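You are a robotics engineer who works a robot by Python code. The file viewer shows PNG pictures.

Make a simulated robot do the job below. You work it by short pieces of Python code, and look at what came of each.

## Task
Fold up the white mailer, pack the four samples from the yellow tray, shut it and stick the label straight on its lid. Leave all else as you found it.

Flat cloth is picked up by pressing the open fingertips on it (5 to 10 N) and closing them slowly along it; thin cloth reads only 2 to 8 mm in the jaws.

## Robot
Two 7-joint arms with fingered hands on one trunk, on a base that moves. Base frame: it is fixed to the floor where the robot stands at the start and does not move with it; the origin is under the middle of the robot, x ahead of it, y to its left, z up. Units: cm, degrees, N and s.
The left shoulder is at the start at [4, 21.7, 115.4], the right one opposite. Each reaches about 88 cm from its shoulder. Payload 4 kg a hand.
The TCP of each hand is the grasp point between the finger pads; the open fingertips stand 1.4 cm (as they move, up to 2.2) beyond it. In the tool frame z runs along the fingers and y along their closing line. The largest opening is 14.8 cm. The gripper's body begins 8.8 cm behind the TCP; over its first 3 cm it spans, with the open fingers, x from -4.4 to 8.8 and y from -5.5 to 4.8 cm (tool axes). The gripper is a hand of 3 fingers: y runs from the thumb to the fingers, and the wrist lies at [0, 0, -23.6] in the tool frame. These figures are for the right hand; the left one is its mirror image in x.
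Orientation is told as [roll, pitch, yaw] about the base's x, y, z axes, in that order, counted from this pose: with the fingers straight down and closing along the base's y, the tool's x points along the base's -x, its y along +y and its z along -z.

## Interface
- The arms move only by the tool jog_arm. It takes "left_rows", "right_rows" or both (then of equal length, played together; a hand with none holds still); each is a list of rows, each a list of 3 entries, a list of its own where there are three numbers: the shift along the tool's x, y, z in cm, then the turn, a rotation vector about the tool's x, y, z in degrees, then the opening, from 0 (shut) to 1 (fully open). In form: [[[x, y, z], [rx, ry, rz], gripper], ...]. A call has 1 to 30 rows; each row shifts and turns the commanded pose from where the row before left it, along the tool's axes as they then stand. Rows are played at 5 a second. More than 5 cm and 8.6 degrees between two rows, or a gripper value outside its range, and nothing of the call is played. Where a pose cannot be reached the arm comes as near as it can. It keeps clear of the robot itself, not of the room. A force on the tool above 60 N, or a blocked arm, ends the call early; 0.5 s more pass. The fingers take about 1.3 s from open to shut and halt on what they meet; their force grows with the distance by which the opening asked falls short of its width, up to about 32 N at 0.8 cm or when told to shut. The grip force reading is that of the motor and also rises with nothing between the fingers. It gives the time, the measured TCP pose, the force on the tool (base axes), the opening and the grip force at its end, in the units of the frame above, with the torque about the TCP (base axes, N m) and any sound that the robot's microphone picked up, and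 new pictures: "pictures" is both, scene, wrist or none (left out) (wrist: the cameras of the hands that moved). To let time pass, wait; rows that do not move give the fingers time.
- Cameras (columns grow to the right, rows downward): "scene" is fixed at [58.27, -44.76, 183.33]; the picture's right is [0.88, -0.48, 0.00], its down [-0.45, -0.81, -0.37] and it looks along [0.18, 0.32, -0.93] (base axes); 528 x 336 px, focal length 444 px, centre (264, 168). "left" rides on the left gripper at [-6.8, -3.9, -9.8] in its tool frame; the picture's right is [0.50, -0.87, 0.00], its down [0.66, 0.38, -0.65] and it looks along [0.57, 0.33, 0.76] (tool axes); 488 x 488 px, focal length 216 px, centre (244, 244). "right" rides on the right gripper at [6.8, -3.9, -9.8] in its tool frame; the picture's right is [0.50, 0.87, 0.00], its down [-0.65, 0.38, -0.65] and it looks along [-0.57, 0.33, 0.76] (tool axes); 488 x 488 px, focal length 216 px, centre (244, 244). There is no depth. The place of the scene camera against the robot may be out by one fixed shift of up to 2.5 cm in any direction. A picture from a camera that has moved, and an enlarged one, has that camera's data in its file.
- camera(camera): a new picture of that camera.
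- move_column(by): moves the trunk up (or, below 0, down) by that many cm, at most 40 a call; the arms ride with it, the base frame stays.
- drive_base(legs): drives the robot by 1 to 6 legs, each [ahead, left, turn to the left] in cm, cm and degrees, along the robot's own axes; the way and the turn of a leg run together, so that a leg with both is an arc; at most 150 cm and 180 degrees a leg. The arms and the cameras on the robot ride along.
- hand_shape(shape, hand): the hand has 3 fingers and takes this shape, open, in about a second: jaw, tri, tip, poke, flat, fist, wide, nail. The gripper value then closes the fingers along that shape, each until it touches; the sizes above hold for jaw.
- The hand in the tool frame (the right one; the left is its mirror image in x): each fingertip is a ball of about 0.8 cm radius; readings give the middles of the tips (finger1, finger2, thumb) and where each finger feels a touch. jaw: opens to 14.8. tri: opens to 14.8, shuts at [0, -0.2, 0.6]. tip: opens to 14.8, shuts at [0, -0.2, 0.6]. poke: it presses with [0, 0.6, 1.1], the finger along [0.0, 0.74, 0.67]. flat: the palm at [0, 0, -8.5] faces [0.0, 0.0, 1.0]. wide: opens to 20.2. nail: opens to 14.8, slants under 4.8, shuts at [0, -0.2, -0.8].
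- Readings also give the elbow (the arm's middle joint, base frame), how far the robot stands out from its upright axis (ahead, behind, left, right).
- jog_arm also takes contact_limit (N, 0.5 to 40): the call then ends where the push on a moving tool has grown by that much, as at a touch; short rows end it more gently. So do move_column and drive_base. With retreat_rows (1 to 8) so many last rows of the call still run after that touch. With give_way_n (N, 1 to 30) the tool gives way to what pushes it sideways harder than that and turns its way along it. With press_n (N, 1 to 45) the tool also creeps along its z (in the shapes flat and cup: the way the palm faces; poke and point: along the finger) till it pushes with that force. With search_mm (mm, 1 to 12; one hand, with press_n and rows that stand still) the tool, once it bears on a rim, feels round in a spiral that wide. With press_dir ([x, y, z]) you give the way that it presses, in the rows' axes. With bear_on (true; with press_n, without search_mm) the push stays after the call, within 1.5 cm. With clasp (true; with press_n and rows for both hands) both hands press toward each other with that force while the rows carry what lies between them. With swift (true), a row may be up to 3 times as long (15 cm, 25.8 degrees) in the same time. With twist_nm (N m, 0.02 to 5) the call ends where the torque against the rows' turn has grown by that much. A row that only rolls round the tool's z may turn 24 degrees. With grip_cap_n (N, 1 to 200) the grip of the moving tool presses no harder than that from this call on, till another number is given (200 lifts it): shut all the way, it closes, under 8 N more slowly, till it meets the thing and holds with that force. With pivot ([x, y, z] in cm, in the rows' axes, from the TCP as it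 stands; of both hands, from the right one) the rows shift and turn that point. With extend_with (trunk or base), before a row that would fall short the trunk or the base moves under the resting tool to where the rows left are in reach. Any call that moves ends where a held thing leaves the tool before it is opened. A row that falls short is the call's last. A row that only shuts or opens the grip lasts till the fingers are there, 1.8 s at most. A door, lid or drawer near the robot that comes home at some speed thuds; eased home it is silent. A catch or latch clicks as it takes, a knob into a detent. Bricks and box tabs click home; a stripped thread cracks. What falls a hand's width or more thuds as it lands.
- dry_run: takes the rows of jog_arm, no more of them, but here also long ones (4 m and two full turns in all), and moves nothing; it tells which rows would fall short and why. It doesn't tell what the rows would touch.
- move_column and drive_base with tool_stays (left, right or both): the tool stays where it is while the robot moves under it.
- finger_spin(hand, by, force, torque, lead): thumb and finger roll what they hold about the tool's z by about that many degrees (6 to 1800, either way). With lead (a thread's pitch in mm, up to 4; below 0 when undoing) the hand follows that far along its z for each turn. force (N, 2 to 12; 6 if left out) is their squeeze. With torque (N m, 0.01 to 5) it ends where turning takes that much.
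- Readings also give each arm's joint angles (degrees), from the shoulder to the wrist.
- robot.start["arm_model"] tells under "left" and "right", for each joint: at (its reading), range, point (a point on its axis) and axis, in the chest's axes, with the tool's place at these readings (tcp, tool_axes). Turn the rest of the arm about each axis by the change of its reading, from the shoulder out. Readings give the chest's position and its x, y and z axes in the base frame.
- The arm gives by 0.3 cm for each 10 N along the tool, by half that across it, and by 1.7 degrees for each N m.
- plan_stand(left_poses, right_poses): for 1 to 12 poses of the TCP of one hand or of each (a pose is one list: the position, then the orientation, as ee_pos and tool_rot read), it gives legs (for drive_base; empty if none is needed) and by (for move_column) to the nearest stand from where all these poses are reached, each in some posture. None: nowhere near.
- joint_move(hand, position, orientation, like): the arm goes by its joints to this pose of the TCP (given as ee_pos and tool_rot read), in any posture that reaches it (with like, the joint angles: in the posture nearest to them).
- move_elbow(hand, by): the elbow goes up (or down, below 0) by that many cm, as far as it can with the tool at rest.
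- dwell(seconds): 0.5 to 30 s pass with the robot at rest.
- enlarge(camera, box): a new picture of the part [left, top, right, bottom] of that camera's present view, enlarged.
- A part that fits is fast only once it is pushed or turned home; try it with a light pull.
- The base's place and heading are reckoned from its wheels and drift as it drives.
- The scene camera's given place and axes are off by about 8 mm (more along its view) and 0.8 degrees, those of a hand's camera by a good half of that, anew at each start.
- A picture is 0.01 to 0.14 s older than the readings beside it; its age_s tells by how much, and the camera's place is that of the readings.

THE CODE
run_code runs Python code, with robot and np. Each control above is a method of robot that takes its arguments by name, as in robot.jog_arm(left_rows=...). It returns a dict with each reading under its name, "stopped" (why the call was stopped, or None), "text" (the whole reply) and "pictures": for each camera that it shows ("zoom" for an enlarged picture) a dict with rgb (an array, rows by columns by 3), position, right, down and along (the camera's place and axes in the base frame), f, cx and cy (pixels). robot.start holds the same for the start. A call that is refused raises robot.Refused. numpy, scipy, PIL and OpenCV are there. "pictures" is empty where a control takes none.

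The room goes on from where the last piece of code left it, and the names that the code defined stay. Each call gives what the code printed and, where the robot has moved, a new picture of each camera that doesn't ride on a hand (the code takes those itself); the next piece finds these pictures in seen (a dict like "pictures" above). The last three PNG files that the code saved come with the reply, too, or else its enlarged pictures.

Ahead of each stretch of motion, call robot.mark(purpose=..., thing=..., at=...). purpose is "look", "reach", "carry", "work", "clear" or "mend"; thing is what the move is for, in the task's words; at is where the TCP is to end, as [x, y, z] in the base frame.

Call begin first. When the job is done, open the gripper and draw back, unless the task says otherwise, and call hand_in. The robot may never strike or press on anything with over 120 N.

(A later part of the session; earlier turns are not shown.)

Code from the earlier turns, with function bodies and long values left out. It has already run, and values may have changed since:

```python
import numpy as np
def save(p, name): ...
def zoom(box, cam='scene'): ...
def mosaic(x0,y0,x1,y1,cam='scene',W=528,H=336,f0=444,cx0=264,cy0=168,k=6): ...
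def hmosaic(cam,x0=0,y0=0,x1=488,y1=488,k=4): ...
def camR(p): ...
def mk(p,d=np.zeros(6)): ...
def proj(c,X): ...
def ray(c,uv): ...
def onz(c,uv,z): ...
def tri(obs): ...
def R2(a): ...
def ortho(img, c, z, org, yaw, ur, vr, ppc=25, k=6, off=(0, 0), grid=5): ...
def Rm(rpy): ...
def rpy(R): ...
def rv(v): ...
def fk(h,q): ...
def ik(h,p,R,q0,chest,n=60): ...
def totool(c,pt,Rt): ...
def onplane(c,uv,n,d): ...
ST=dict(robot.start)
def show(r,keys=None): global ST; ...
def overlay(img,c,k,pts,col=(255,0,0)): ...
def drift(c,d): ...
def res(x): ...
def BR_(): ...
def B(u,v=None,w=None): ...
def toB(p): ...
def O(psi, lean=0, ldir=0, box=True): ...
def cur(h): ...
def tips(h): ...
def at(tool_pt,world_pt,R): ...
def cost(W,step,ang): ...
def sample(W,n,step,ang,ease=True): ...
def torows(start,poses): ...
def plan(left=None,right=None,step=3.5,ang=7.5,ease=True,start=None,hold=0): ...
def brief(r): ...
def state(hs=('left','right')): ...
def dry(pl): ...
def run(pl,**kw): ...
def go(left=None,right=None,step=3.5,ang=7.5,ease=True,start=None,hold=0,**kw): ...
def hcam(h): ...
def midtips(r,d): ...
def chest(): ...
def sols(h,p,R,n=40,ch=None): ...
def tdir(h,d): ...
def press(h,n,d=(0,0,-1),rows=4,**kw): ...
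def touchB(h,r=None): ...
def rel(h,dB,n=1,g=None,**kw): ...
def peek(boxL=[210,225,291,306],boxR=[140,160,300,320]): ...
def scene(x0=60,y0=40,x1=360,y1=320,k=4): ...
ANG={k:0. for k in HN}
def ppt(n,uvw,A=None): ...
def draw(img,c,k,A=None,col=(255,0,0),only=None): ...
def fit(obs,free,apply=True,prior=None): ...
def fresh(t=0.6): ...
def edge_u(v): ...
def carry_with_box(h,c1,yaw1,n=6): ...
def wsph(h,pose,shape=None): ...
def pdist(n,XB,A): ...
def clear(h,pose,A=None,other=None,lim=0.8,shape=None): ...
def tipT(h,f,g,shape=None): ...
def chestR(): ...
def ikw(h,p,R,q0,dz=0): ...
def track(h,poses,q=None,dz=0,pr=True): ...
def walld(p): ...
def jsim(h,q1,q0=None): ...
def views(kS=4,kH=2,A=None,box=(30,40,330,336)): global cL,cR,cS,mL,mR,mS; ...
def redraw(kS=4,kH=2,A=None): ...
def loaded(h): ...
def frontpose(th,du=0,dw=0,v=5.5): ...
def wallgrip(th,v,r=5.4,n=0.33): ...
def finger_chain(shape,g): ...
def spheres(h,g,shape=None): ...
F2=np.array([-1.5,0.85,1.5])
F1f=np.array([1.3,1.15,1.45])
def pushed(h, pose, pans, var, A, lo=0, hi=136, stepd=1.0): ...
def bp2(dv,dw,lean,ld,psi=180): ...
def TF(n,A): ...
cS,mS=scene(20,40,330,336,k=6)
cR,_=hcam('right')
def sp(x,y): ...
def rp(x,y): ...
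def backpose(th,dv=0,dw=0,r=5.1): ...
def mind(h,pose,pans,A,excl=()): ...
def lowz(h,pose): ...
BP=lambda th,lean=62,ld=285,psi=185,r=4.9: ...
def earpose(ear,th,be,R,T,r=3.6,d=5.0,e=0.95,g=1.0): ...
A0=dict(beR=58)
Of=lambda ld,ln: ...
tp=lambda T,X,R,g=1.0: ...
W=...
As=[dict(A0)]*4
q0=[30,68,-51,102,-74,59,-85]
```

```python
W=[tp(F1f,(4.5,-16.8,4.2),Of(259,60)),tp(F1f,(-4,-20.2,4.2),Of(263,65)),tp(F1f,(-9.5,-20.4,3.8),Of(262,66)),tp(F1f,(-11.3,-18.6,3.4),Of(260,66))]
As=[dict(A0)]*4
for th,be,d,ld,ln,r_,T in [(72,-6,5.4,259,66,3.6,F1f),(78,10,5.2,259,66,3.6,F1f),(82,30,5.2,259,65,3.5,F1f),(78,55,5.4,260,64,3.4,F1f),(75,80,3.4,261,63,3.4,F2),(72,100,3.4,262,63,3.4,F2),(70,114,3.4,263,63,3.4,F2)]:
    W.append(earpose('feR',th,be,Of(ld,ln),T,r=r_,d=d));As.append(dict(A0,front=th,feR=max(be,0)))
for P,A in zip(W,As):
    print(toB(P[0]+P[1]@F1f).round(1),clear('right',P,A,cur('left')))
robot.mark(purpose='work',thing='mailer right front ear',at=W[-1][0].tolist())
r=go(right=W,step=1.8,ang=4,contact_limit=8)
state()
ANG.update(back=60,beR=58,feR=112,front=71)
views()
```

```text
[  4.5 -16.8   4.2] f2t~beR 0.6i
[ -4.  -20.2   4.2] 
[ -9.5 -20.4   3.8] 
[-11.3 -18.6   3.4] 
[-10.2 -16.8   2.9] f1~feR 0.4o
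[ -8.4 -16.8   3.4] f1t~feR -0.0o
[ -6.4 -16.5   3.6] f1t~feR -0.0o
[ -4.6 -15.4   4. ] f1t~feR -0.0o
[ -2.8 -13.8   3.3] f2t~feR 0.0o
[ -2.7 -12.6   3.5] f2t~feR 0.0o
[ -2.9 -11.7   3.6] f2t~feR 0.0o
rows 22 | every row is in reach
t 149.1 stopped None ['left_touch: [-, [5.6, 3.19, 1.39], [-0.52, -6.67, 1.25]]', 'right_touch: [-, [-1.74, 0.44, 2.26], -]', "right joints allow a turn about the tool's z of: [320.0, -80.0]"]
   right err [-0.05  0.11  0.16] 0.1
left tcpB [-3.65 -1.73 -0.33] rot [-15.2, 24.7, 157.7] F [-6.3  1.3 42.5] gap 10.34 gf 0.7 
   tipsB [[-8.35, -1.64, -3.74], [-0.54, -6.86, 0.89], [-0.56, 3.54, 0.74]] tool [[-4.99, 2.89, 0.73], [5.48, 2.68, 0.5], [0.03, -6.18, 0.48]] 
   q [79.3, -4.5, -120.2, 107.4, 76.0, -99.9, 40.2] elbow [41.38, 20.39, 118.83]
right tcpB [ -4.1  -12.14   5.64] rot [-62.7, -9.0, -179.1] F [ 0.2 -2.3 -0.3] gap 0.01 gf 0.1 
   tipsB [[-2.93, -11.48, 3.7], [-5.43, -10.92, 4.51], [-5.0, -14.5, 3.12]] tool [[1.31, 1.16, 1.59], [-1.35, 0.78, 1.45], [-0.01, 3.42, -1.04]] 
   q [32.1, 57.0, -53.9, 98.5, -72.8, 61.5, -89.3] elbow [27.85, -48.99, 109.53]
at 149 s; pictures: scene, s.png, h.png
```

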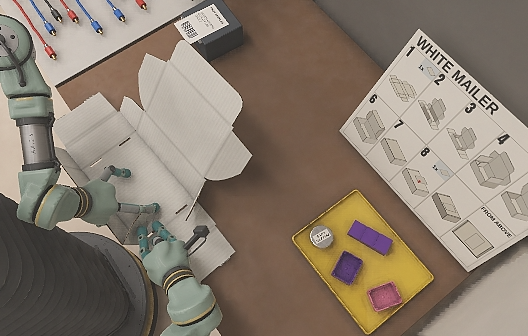

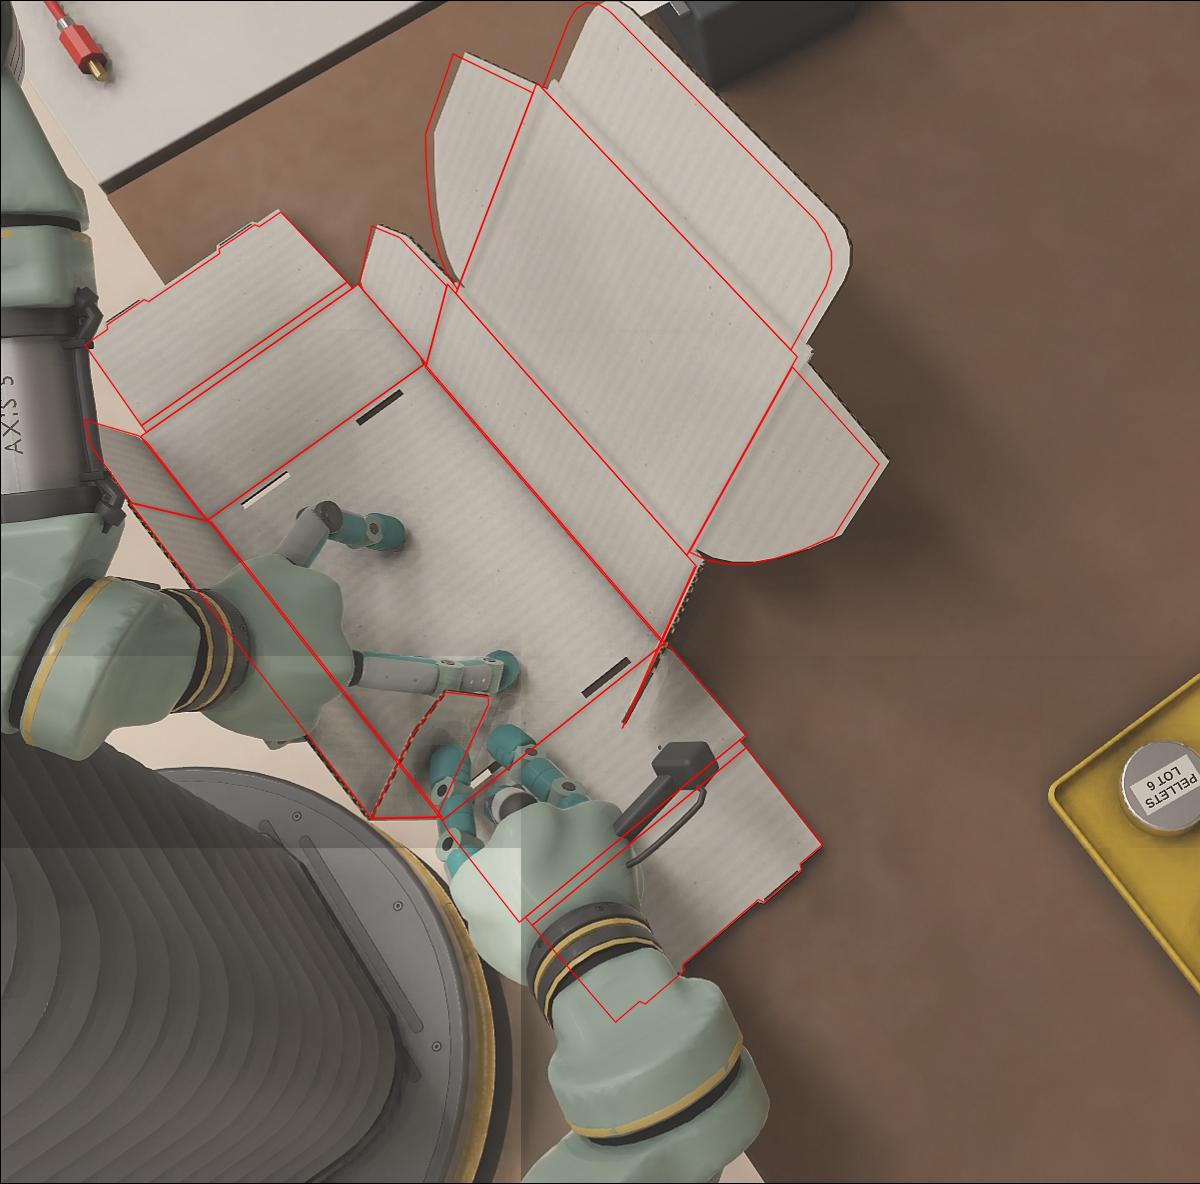

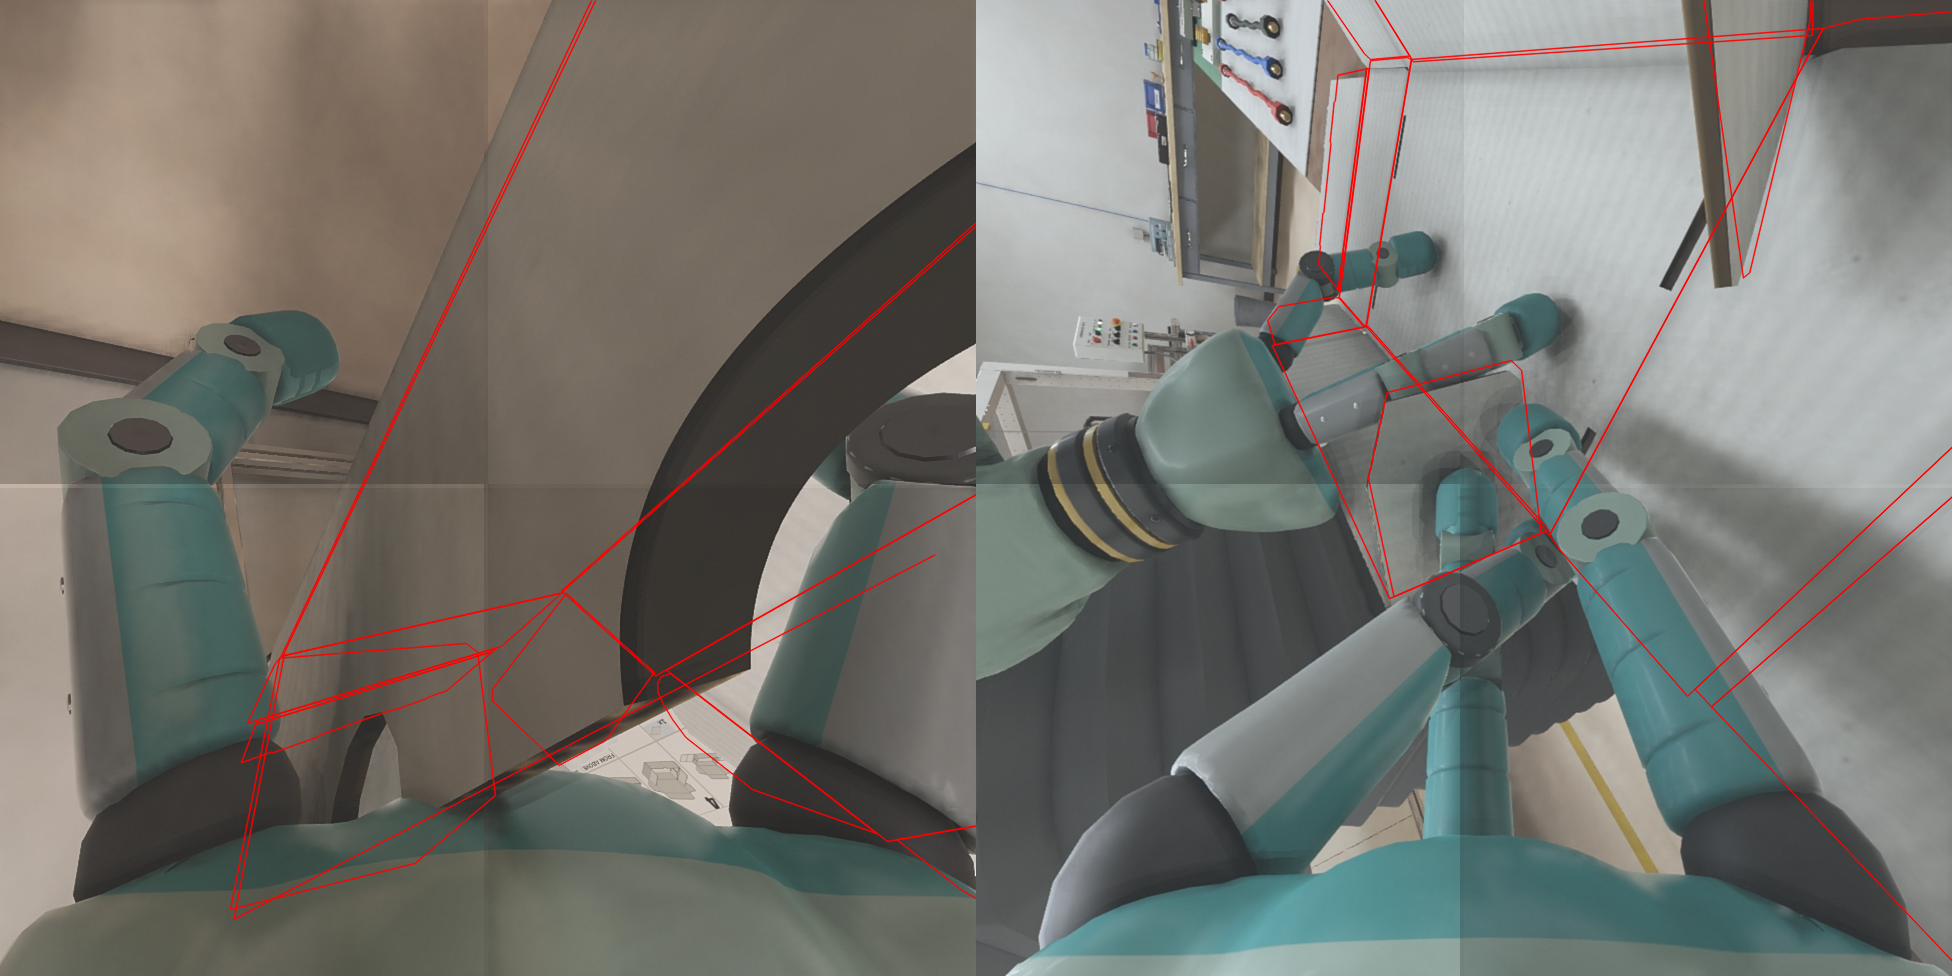

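```python
ANG.update(back=57.5,lid=-6.5,wingR=-23,beR=60,feR=58,front=72)
Rl=Of(250,70)
W=[tp(F1f,(-4.5,-19,4.0),Of(258,66)),tp(F1f,(-6.5,-26.5,2.6),Of(251,69)),tp(F1f,(-6.9,-28.4,0.3),Rl)]
for P in W+[tp(F1f,(-6.7,-28.2,-1.5),Rl),tp(F1f,(-6.35,-25.6,-1.5),Rl)]:
    print(toB(P[0]+P[1]@F1f).round(1),clear('right',P,None,cur('left')))
track('right',W)
robot.mark(purpose='reach',thing='mailer right side wall',at=W[-1][0].tolist())
r=go(right=W,step=2.5,ang=5)
state()
views()
```

```text
[ -4.5 -19.    4. ] 
[ -6.5 -26.5   2.6] 
[ -6.9 -28.4   0.3] f1t~table 0.7
[ -6.7 -28.2  -1.5] f1t~table 0.4
[ -6.4 -25.6  -1.5] f1t~inR 0.3o, f1t~table 0.3
[  24   64  -47   94  -61   65 -103] err 0.0 elbow [ 24 -52 111] wall 12
[  13   69  -41   86  -49   69 -119] err 0.0 elbow [ 21 -54 113] wall 11
[  12   67  -42   79  -49   74 -125] err 0.0 elbow [ 21 -54 111] wall 11
rows 9 | every row is in reach
t 151.5 stopped None ['left_touch: [-, [5.56, 3.21, 1.46], [-0.56, -6.65, 1.2]]', "right joints allow a turn about the tool's z of: [320.0, -50.0]"]
   right err [-0.06  0.19 -0.19] 0.2
left tcpB [-3.65 -1.73 -0.33] rot [-15.2, 24.7, 157.7] F [-5.9  0.4 42.6] gap 10.34 gf 0.6 
   tipsB [[-8.35, -1.64, -3.74], [-0.54, -6.86, 0.89], [-0.56, 3.54, 0.74]] tool [[-4.99, 2.89, 0.73], [5.48, 2.68, 0.5], [0.03, -6.18, 0.48]] 
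   q [79.3, -4.4, -120.2, 107.3, 76.0, -99.9, 40.1] elbow [41.38, 20.39, 118.83]
right tcpB [ -8.28 -28.68   1.88] rot [-69.9, -9.5, 168.9] F [0.  0.5 0.2] gap 0.01 gf 0.0 
   tipsB [[-6.91, -28.09, 0.05], [-9.37, -26.96, 0.87], [-9.58, -30.47, -0.93]] tool [[1.31, 1.16, 1.59], [-1.49, 0.81, 1.52], [-0.01, 3.42, -1.04]] 
   q [11.3, 66.0, -40.5, 78.4, -50.0, 74.5, -125.3] elbow [20.53, -53.14, 111.19]
at 151 s; pictures: scene, s.png, h.png
```

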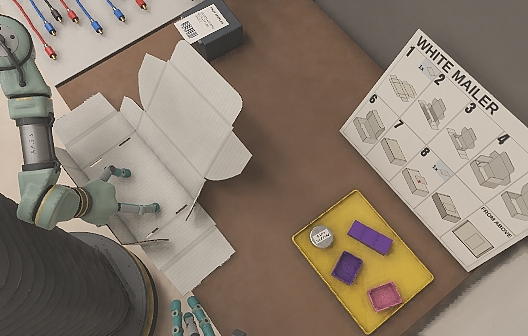

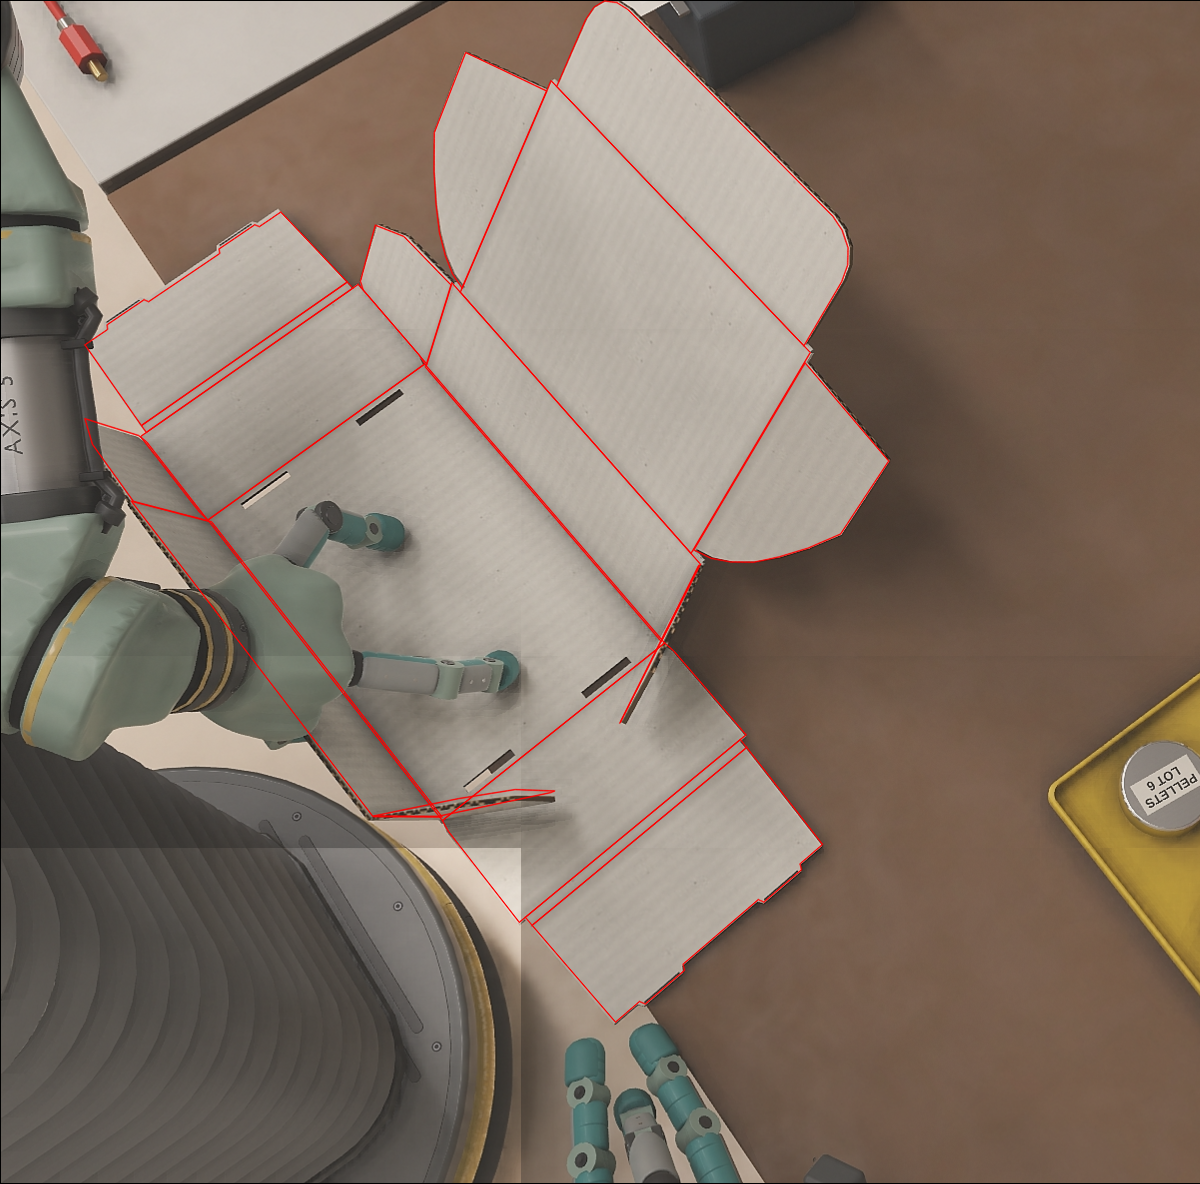

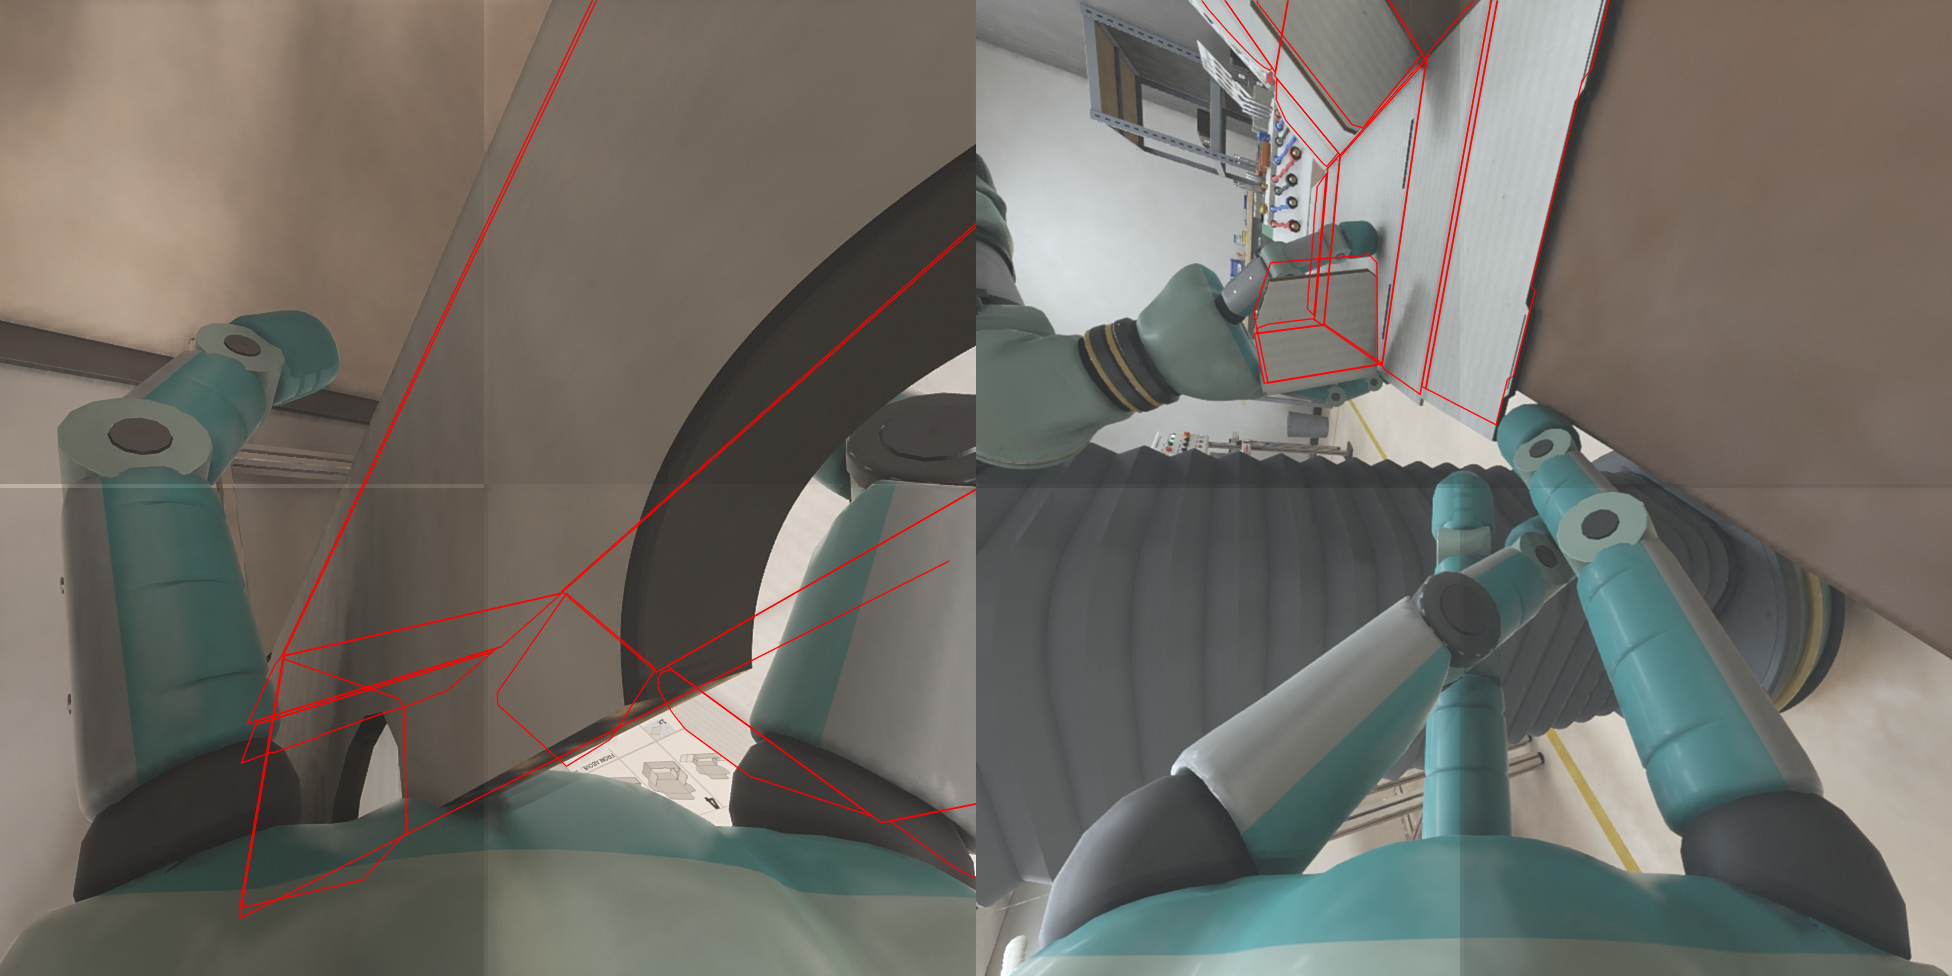

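```python
def sidept(al,rho,u,e=0.95,s=-1):
    a=np.radians(al);return (u,s*(11.7+rho*np.cos(a)+e*np.sin(a)),-0.1+rho*np.sin(a)-e*np.cos(a))
W=[tp(F1f,(-6.8,-28.0,-1.45),Rl),tp(F1f,(-6.55,-25.3,-1.5),Rl),tp(F1f,(-6.5,-25.1,0.3),Rl),tp(F1f,sidept(12,13.2,-5.6),Rl),tp(F1f,sidept(24,13.2,-3.6),Of(254,70)),tp(F1f,sidept(36,13.0,-1.5),Of(259,70))]
for P,al in zip(W,(0,0,5,12,24,36)):
    print(toB(P[0]+P[1]@F1f).round(1),clear('right',P,dict(outR=al),cur('left')))
track('right',W)
robot.mark(purpose='work',thing='mailer right side wall',at=W[-1][0].tolist())
r=go(right=W,step=1.2,ang=4,contact_limit=8)
state()
ANG.update(outR=33,topR=4,inR=4,feR=58,beR=61)
views()
```

```text
[ -6.8 -28.   -1.5] f1t~table 0.5
[ -6.6 -25.3  -1.5] f1~inR 0.1o, f1t~table 0.5
[ -6.5 -25.1   0.3] f1~inR -0.4o, f1t~table 0.5
[ -5.6 -24.8   1.7] f1~inR -0.1o
[ -3.6 -24.1   4.4] f2~inR -1.0o
[ -1.5 -22.8   6.8] f2t~inR -0.9o
[  12   64  -41   76  -51   75 -126] err 0.0 elbow [ 21 -53 110] wall 12
[  11   63  -41   81  -51   69 -122] err 0.0 elbow [ 21 -53 109] wall 12
[  11   65  -41   85  -50   67 -119] err 0.0 elbow [ 20 -53 111] wall 12
[  13   66  -41   86  -50   66 -117] err 0.0 elbow [ 21 -54 111] wall 11
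[  21   65  -43   85  -55   72 -113] err 0.0 elbow [ 23 -53 111] wall 12
[  30   62  -46   82  -61   80 -111] err 0.0 elbow [ 26 -52 111] wall 13
rows 14 | every row is in reach
t 157.8 stopped stopped in row 14 (right hand): the force on the tool changed by as much as was asked; the commanded pose now lies on the row's line, as far along as the tool got ['left_touch: [-, [5.88, 2.93, 1.39], [-0.34, -7.02, 1.2]]', 'right_touch: [[1.31, 0.9, 1.75], [-1.17, 1.25, 0.46], -]', "right joints allow a turn about the tool's z of: [300.0, -60.0]", "stopped in row 14 (right hand): the force on the tool changed by as much as was asked; the commanded pose now lies on the row's line, as far along as the tool got"]
   right err [-0.77 -0.52 -0.91] 1.7
left tcpB [-3.23 -1.82 -0.55] rot [-16.0, 24.8, 158.9] F [-0.7 -7.7 41.6] gap 10.08 gf 3.6 
   tipsB [[-7.52, -1.74, -3.7], [0.41, -6.74, 0.84], [-0.16, 3.79, 0.59]] tool [[-4.61, 2.58, 0.66], [5.8, 2.33, 0.53], [-0.01, -6.47, 0.55]] 
   q [79.1, -5.2, -120.3, 106.0, 77.1, -100.7, 41.1] elbow [41.1, 19.86, 118.78]
right tcpB [ -3.5  -23.97   7.63] rot [-69.1, -10.2, 176.5] F [-2.9  1.8 -2. ] gap 0.01 gf 0.0 
   tipsB [[-2.19, -23.42, 5.6], [-4.6, -22.55, 6.79], [-4.59, -25.94, 4.86]] tool [[1.46, 1.37, 1.47], [-1.27, 0.64, 1.38], [-0.01, 3.42, -1.04]] 
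   q [26.5, 63.4, -44.8, 83.4, -60.4, 78.0, -111.1] elbow [24.79, -51.67, 111.58]
at 158 s; pictures: scene, s.png, h.png
```

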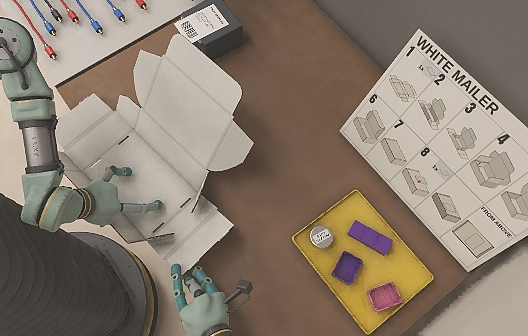

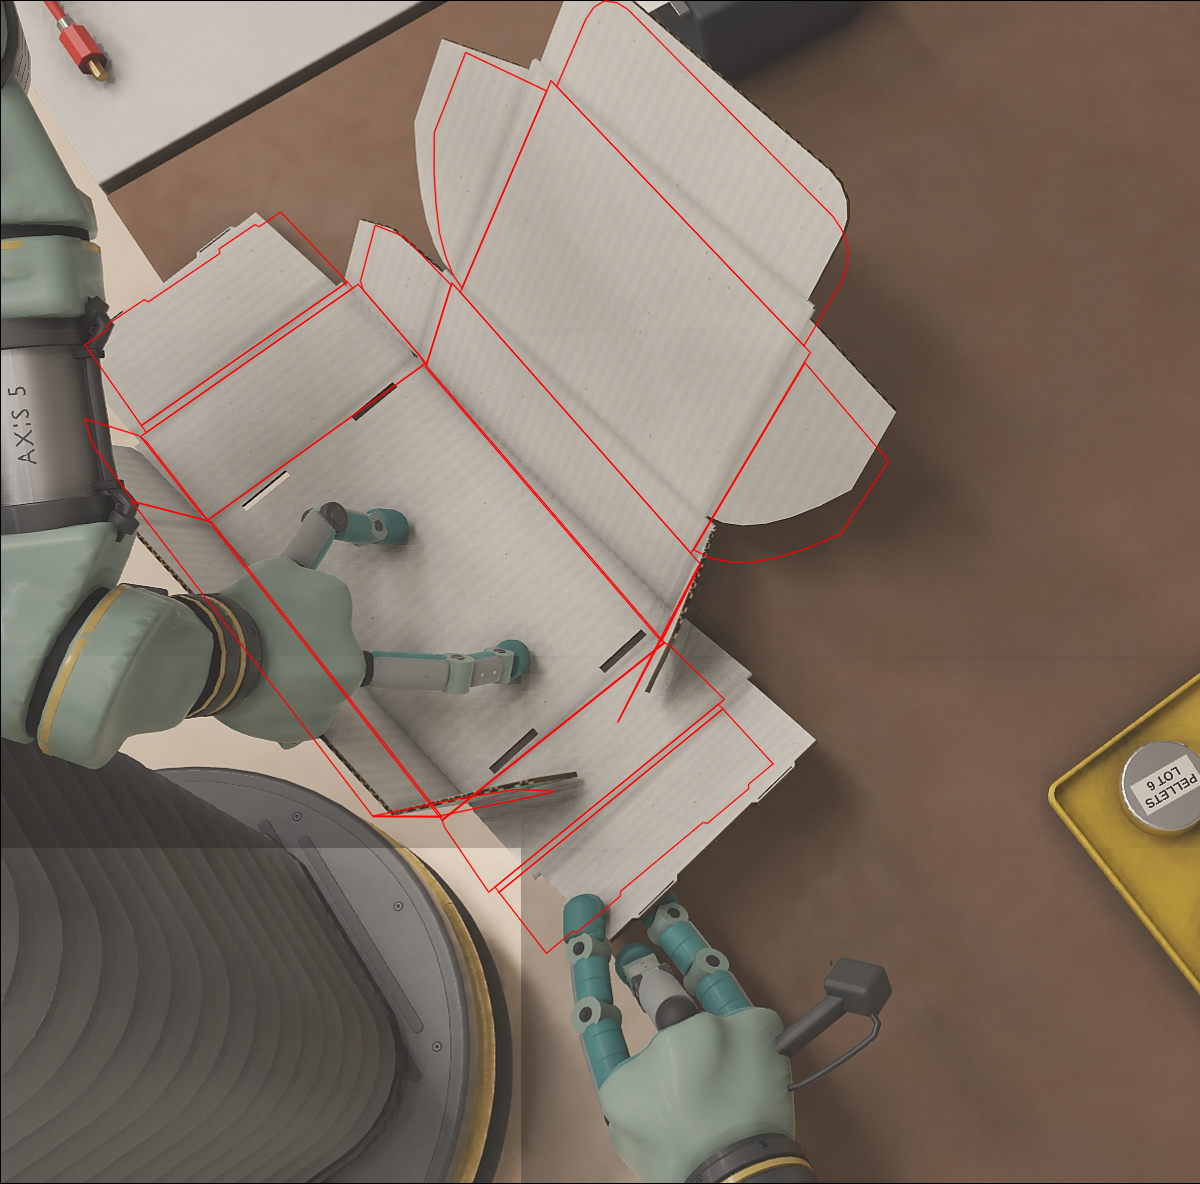

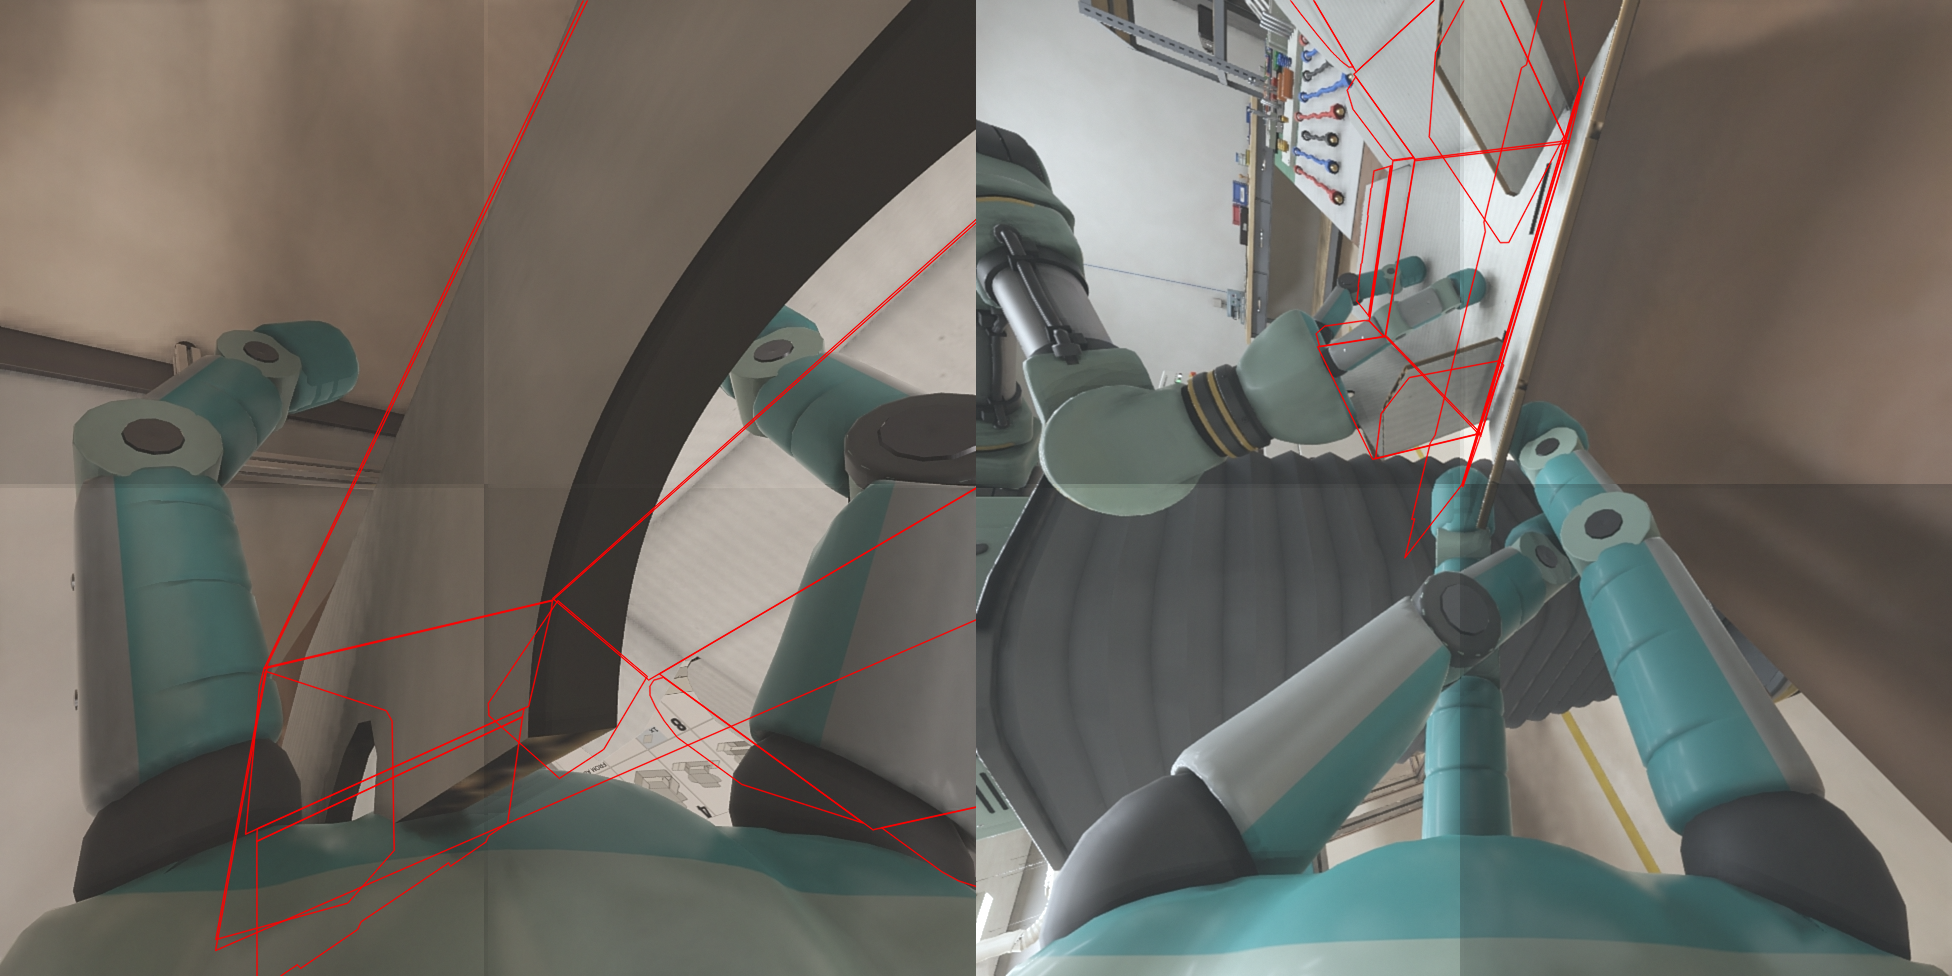

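```python
fit([('inL',(7.03,26.33),cS,(257,213),4),('outL',(7.75,18.87),cS,(346,280),4),('base',(5.6,-11.35),cS,(646,637),4),('base',(-5.6,-11.35),cS,(494,772),4),('base',(-5.6,11.35),cS,(245,506),4),('base',(5.6,11.35),cS,(393,383),4),('inR',(7.03,-26.33),cS,(816,740),4),('outR',(7.75,-18.87),cS,(751,675),4),('outR',(-7.75,-18.87),cS,(535,877),4),('front',(-14.64,-11.5),cS,(391,813),4),('inR',(-7.03,-26.33),cR,(1480-976,527),2)],['x','y','yaw','outR','topR','inR','front'],prior={'topR':(3,2),'inR':(3,2)})
state();print([round(edge_u(v),1) for v in (-26,-19,0,26)])
redraw()
```

```text
{'x': np.float64(49.7), 'y': np.float64(1.08), 'yaw': np.float64(16.39), 'outR': np.float64(25.79), 'topR': np.float64(4.04), 'inR': np.float64(3.93), 'front': np.float64(64.78)} res cm [0.25 0.17 0.1  0.1  0.17 0.1  0.16 0.04 0.16 0.12 0.34]
left tcpB [-4.14 -1.8  -0.55] rot [-16.0, 24.8, 158.9] F [-1.2 -7.7 41.6] gap 10.08 gf 3.6 
   tipsB [[-8.42, -1.42, -3.7], [-0.86, -6.96, 0.84], [-0.69, 3.58, 0.59]] tool [[-4.61, 2.58, 0.66], [5.8, 2.33, 0.53], [-0.01, -6.47, 0.55]] 
   q [79.1, -5.2, -120.3, 106.0, 77.1, -100.7, 41.1] elbow [41.1, 19.86, 118.78]
right tcpB [ -5.97 -23.87   7.63] rot [-69.1, -10.2, 176.5] F [-2.8  2.  -2. ] gap 0.01 gf 0.0 
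   tipsB [[-4.61, -23.42, 5.6], [-6.96, -22.38, 6.79], [-7.19, -25.76, 4.86]] tool [[1.46, 1.37, 1.47], [-1.27, 0.64, 1.38], [-0.01, 3.42, -1.04]] 
   q [26.5, 63.4, -44.8, 83.4, -60.4, 78.0, -111.1] elbow [24.79, -51.67, 111.58]
[np.float64(-7.9), np.float64(-6.9), np.float64(-4.0), np.float64(-0.2)]
at 158 s; pictures: s.png, h.png
```

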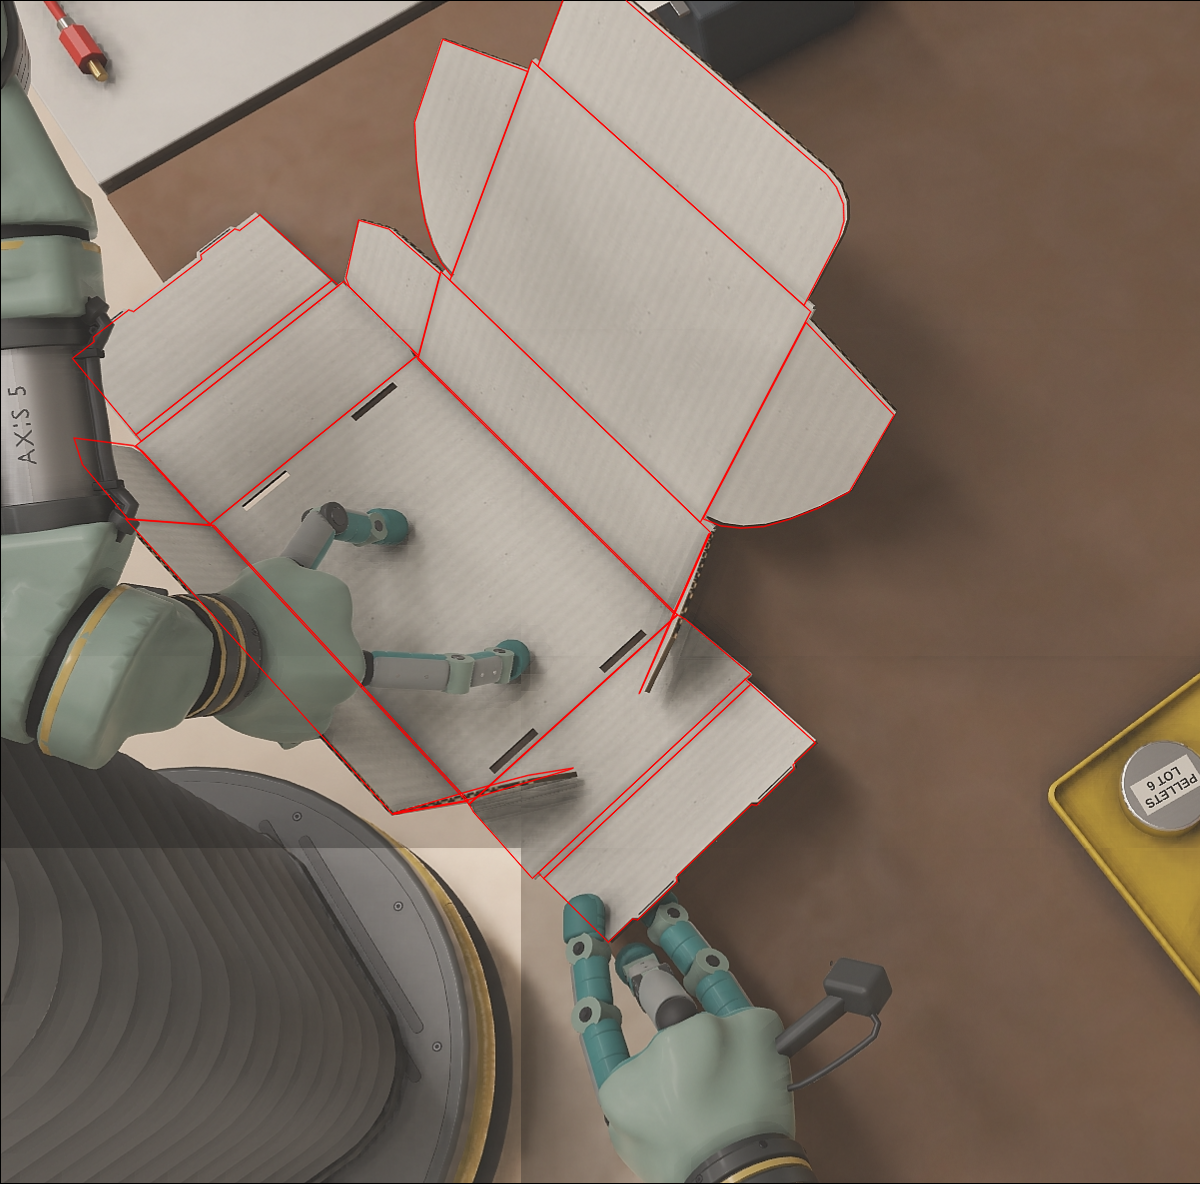

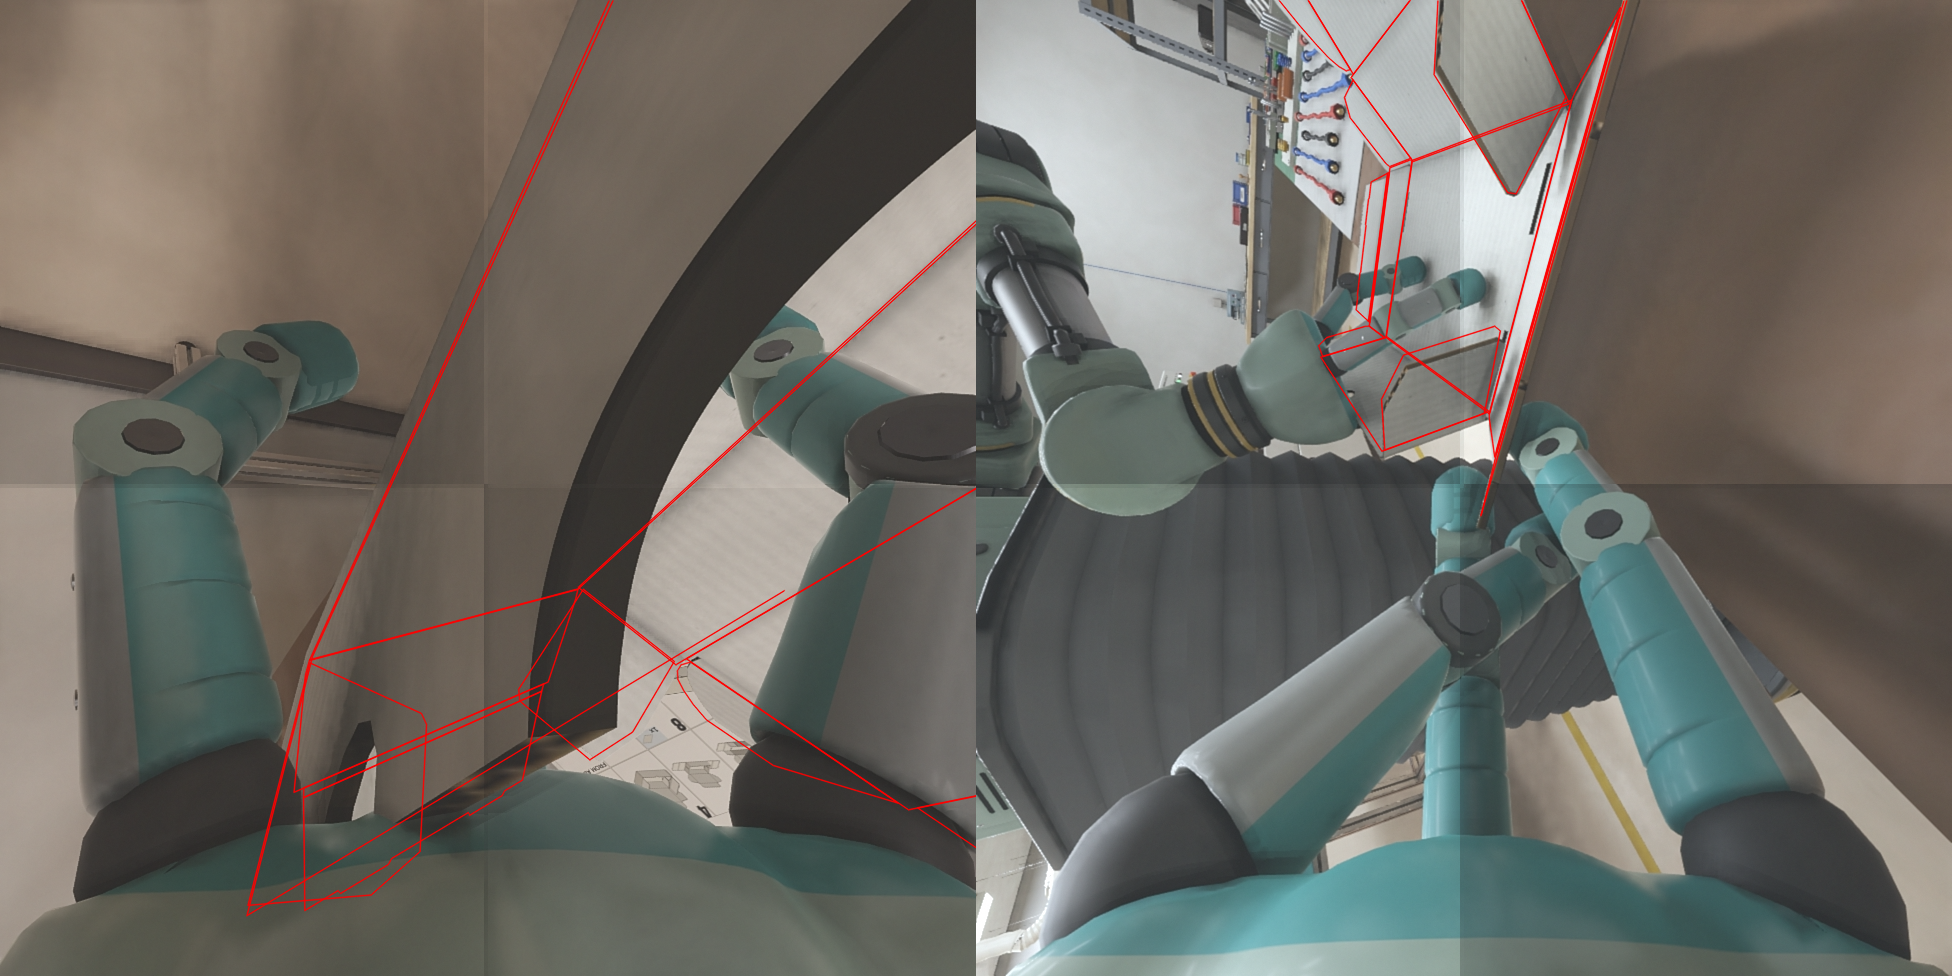

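```python
fit([('front',(-14.64,-11.5),cS,(391,813),4),('feR',(-12.88,-18.62),cS,(535,780),4),('feR',(-8.32,-18.62),cS,(577,775),4),('front',(-14.64,-11.5),cR,(1376-976,459),2),('feR',(-8.32,-18.62),cR,(1500-976,338),2),('beR',(8.32,-18.62),cR,(1515-976,194),2),('beR',(8.32,-18.62),cS,(648,691),4)],['front','feR','beR'])
print('L',clear('left',cur('left'),lim=1.0));print('R',clear('right',cur('right'),lim=1.0))
for e in ('feR','beR'):
    su=-1 if e[0]=='f' else 1
    X=np.array([ppt(e,(su*7.95,-18.2,-0.22)),ppt(e,(su*8.32,-18.62,-0.22))]);print(e,X.round(2),pdist('outR',X,ANG)[0])
print(ST['left_touch'],ST['right_touch'])
Og=lambda ld,ln,ro=14:O(ld-90+ro,ln,ld)
p0=toB(cur('right')[0]+cur('right')[1]@F1f);print(p0)
W=[tp(F1f,(-5.9,-23.7,5.6),Og(254,70,-12)),tp(F1f,(-6.0,-23.7,5.7),Og(258,70,6)),tp(F1f,(-5.8,-23.5,5.9),Og(263,70,20)),tp(F1f,sidept(38,12.8,-3.5),Og(266,70,18)),tp(F1f,sidept(50,11.8,-0.5),Og(267,70,14)),tp(F1f,sidept(65,9.5,1),Og(267,68,14)),tp(F1f,sidept(80,7.0,1.4),Og(267,68,14)),tp(F1f,sidept(90,6.3,1.4),Og(267,68,14))]
for P,al in zip(W,(26,26,27,35,48,64,80,90)):
    A=dict(outR=al,topR=4 if al<45 else 1,inR=4 if al<45 else 1,feR=90,beR=90)
    print(toB(P[0]+P[1]@F1f).round(1),toB(P[0]+P[1]@F2).round(1),clear('right',P,A,cur('left')))
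track('right',W);
```

```text
{'front': np.float64(64.89), 'feR': np.float64(54.41), 'beR': np.float64(58.46)} res cm [0.12 0.3  0.12 0.58 0.25 0.25 0.32]
L f22~base -0.5i, body~front -0.3o, f22~table -0.3
R f1t~inR -0.5o
feR [[ -2.91 -15.5    2.45]
 [ -2.75 -15.74   2.93]] [0.54818618 0.87404186]
beR [[  3.05 -15.11   3.19]
 [  2.94 -15.33   3.69]] [1.37822644 1.73683224]
[None, [5.88, 2.93, 1.39], [-0.34, -7.02, 1.2]] [[1.31, 0.9, 1.75], [-1.17, 1.25, 0.46], None]
[ -4.70648179 -23.32382837   5.83785767]
[ -5.9 -23.7   5.6] [ -8.4 -22.6   6.4] f1t~inR -0.0o
[ -6.  -23.7   5.7] [ -8.7 -23.1   5.7] f1t~inR -0.1o
[ -5.8 -23.5   5.9] [ -8.5 -23.3   5.2] f1t~inR -0.1o
[ -3.5 -22.4   7. ] [ -6.3 -22.3   6.5] f1t~inR 0.1o
[ -0.5 -20.    8.3] [ -3.3 -20.    7.9] f1t~inR -0.3o
[  1.  -16.6   8.1] [ -1.8 -16.5   7.7] f2t~topR 0.7o, f1t~inR -0.1o
[  1.4 -13.9   6.6] [ -1.4 -13.8   6.3] f1t~outR 0.0o, f1t~topR 0.0o, f1t~inR 0.3o
[  1.4 -12.7   6.2] [ -1.4 -12.6   5.8] f2t~feR 0.6o, f2t~outR -0.0o, f1t~topR 0.3o, f1t~inR 0.8o
[  25   64  -44   84  -59   78 -112] err 0.0 elbow [ 24 -53 112] wall 12
[  26   62  -44   80  -64   86 -133] err 0.0 elbow [ 25 -52 111] wall 12
[  30   60  -46   76  -69   94 -152] err 0.0 elbow [ 27 -51 110] wall 13
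[  37   56  -48   72  -73   99 -150] err 0.0 elbow [ 30 -49 110] wall 15
[  42   52  -50   70  -75   99 -142] err 0.0 elbow [ 32 -47 110] wall 16
[  42   49  -50   74  -77   93 -135] err 0.0 elbow [ 33 -46 109] wall 18
[  41   47  -50   75  -78   89 -132] err 0.0 elbow [ 33 -44 108] wall 19
[  40   46  -50   77  -78   88 -131] err 0.0 elbow [ 33 -44 108] wall 19
at 158 s; pictures: none, as the robot has not moved
```

```python
robot.mark(purpose='work',thing='mailer right side wall',at=W[-1][0].tolist())
r=go(right=W,step=1.3,ang=6,contact_limit=7)
fresh(0.5);state()
ANG.update(outR=89,topR=0,inR=0,feR=90,beR=90)
views()
```

```text
rows 21 | every row is in reach
t 166.3 stopped None ['left_touch: [-, [5.91, 2.94, 1.46], [-0.42, -7.11, 1.17]]', 'right_touch: [[1.82, 1.14, 2.36], [-2.02, 0.54, 2.27], -]', "right joints allow a turn about the tool's z of: [340.0, -40.0]"]
   right err [ 0.04 -0.13  0.17] 1.0
t 166.8 stopped None ['left_mean force: [-0.64, -6.79, 42.53]', 'left_touch: [-, [5.93, 2.89, 1.37], [-0.4, -6.94, 1.22]]', 'right_mean force: [1.19, -2.26, 0.29]', 'right_touch: [[1.8, 1.19, 2.4], [-2.08, 0.56, 2.34], -]']
left tcpB [-4.28 -1.79 -0.52] rot [-16.3, 24.6, 158.6] F [-2.  -6.4 42.9] gap 10.36 gf 1.6 
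   tipsB [[-8.87, -1.42, -3.84], [-1.01, -6.97, 0.84], [-0.77, 3.7, 0.71]] tool [[-4.89, 2.81, 0.65], [5.8, 2.33, 0.53], [-0.03, -6.61, 0.51]] 
   q [79.1, -5.3, -120.5, 106.1, 77.2, -100.9, 41.2] elbow [41.48, 19.87, 119.17]
right tcpB [ -0.14 -13.73   7.66] rot [-67.5, 13.7, -160.7] F [ 0.6 -1.9  0.5] gap 0.0 gf 0.0 
   tipsB [[1.44, -12.84, 6.29], [-1.31, -12.7, 6.09], [0.62, -15.97, 4.98]] tool [[1.25, 1.28, 1.41], [-1.46, 0.75, 1.49], [-0.01, 3.42, -1.04]] 
   q [40.4, 46.2, -49.8, 76.6, -78.0, 88.3, -132.0] elbow [32.85, -43.69, 107.84]
at 167 s; pictures: scene, s.png, h.png
```

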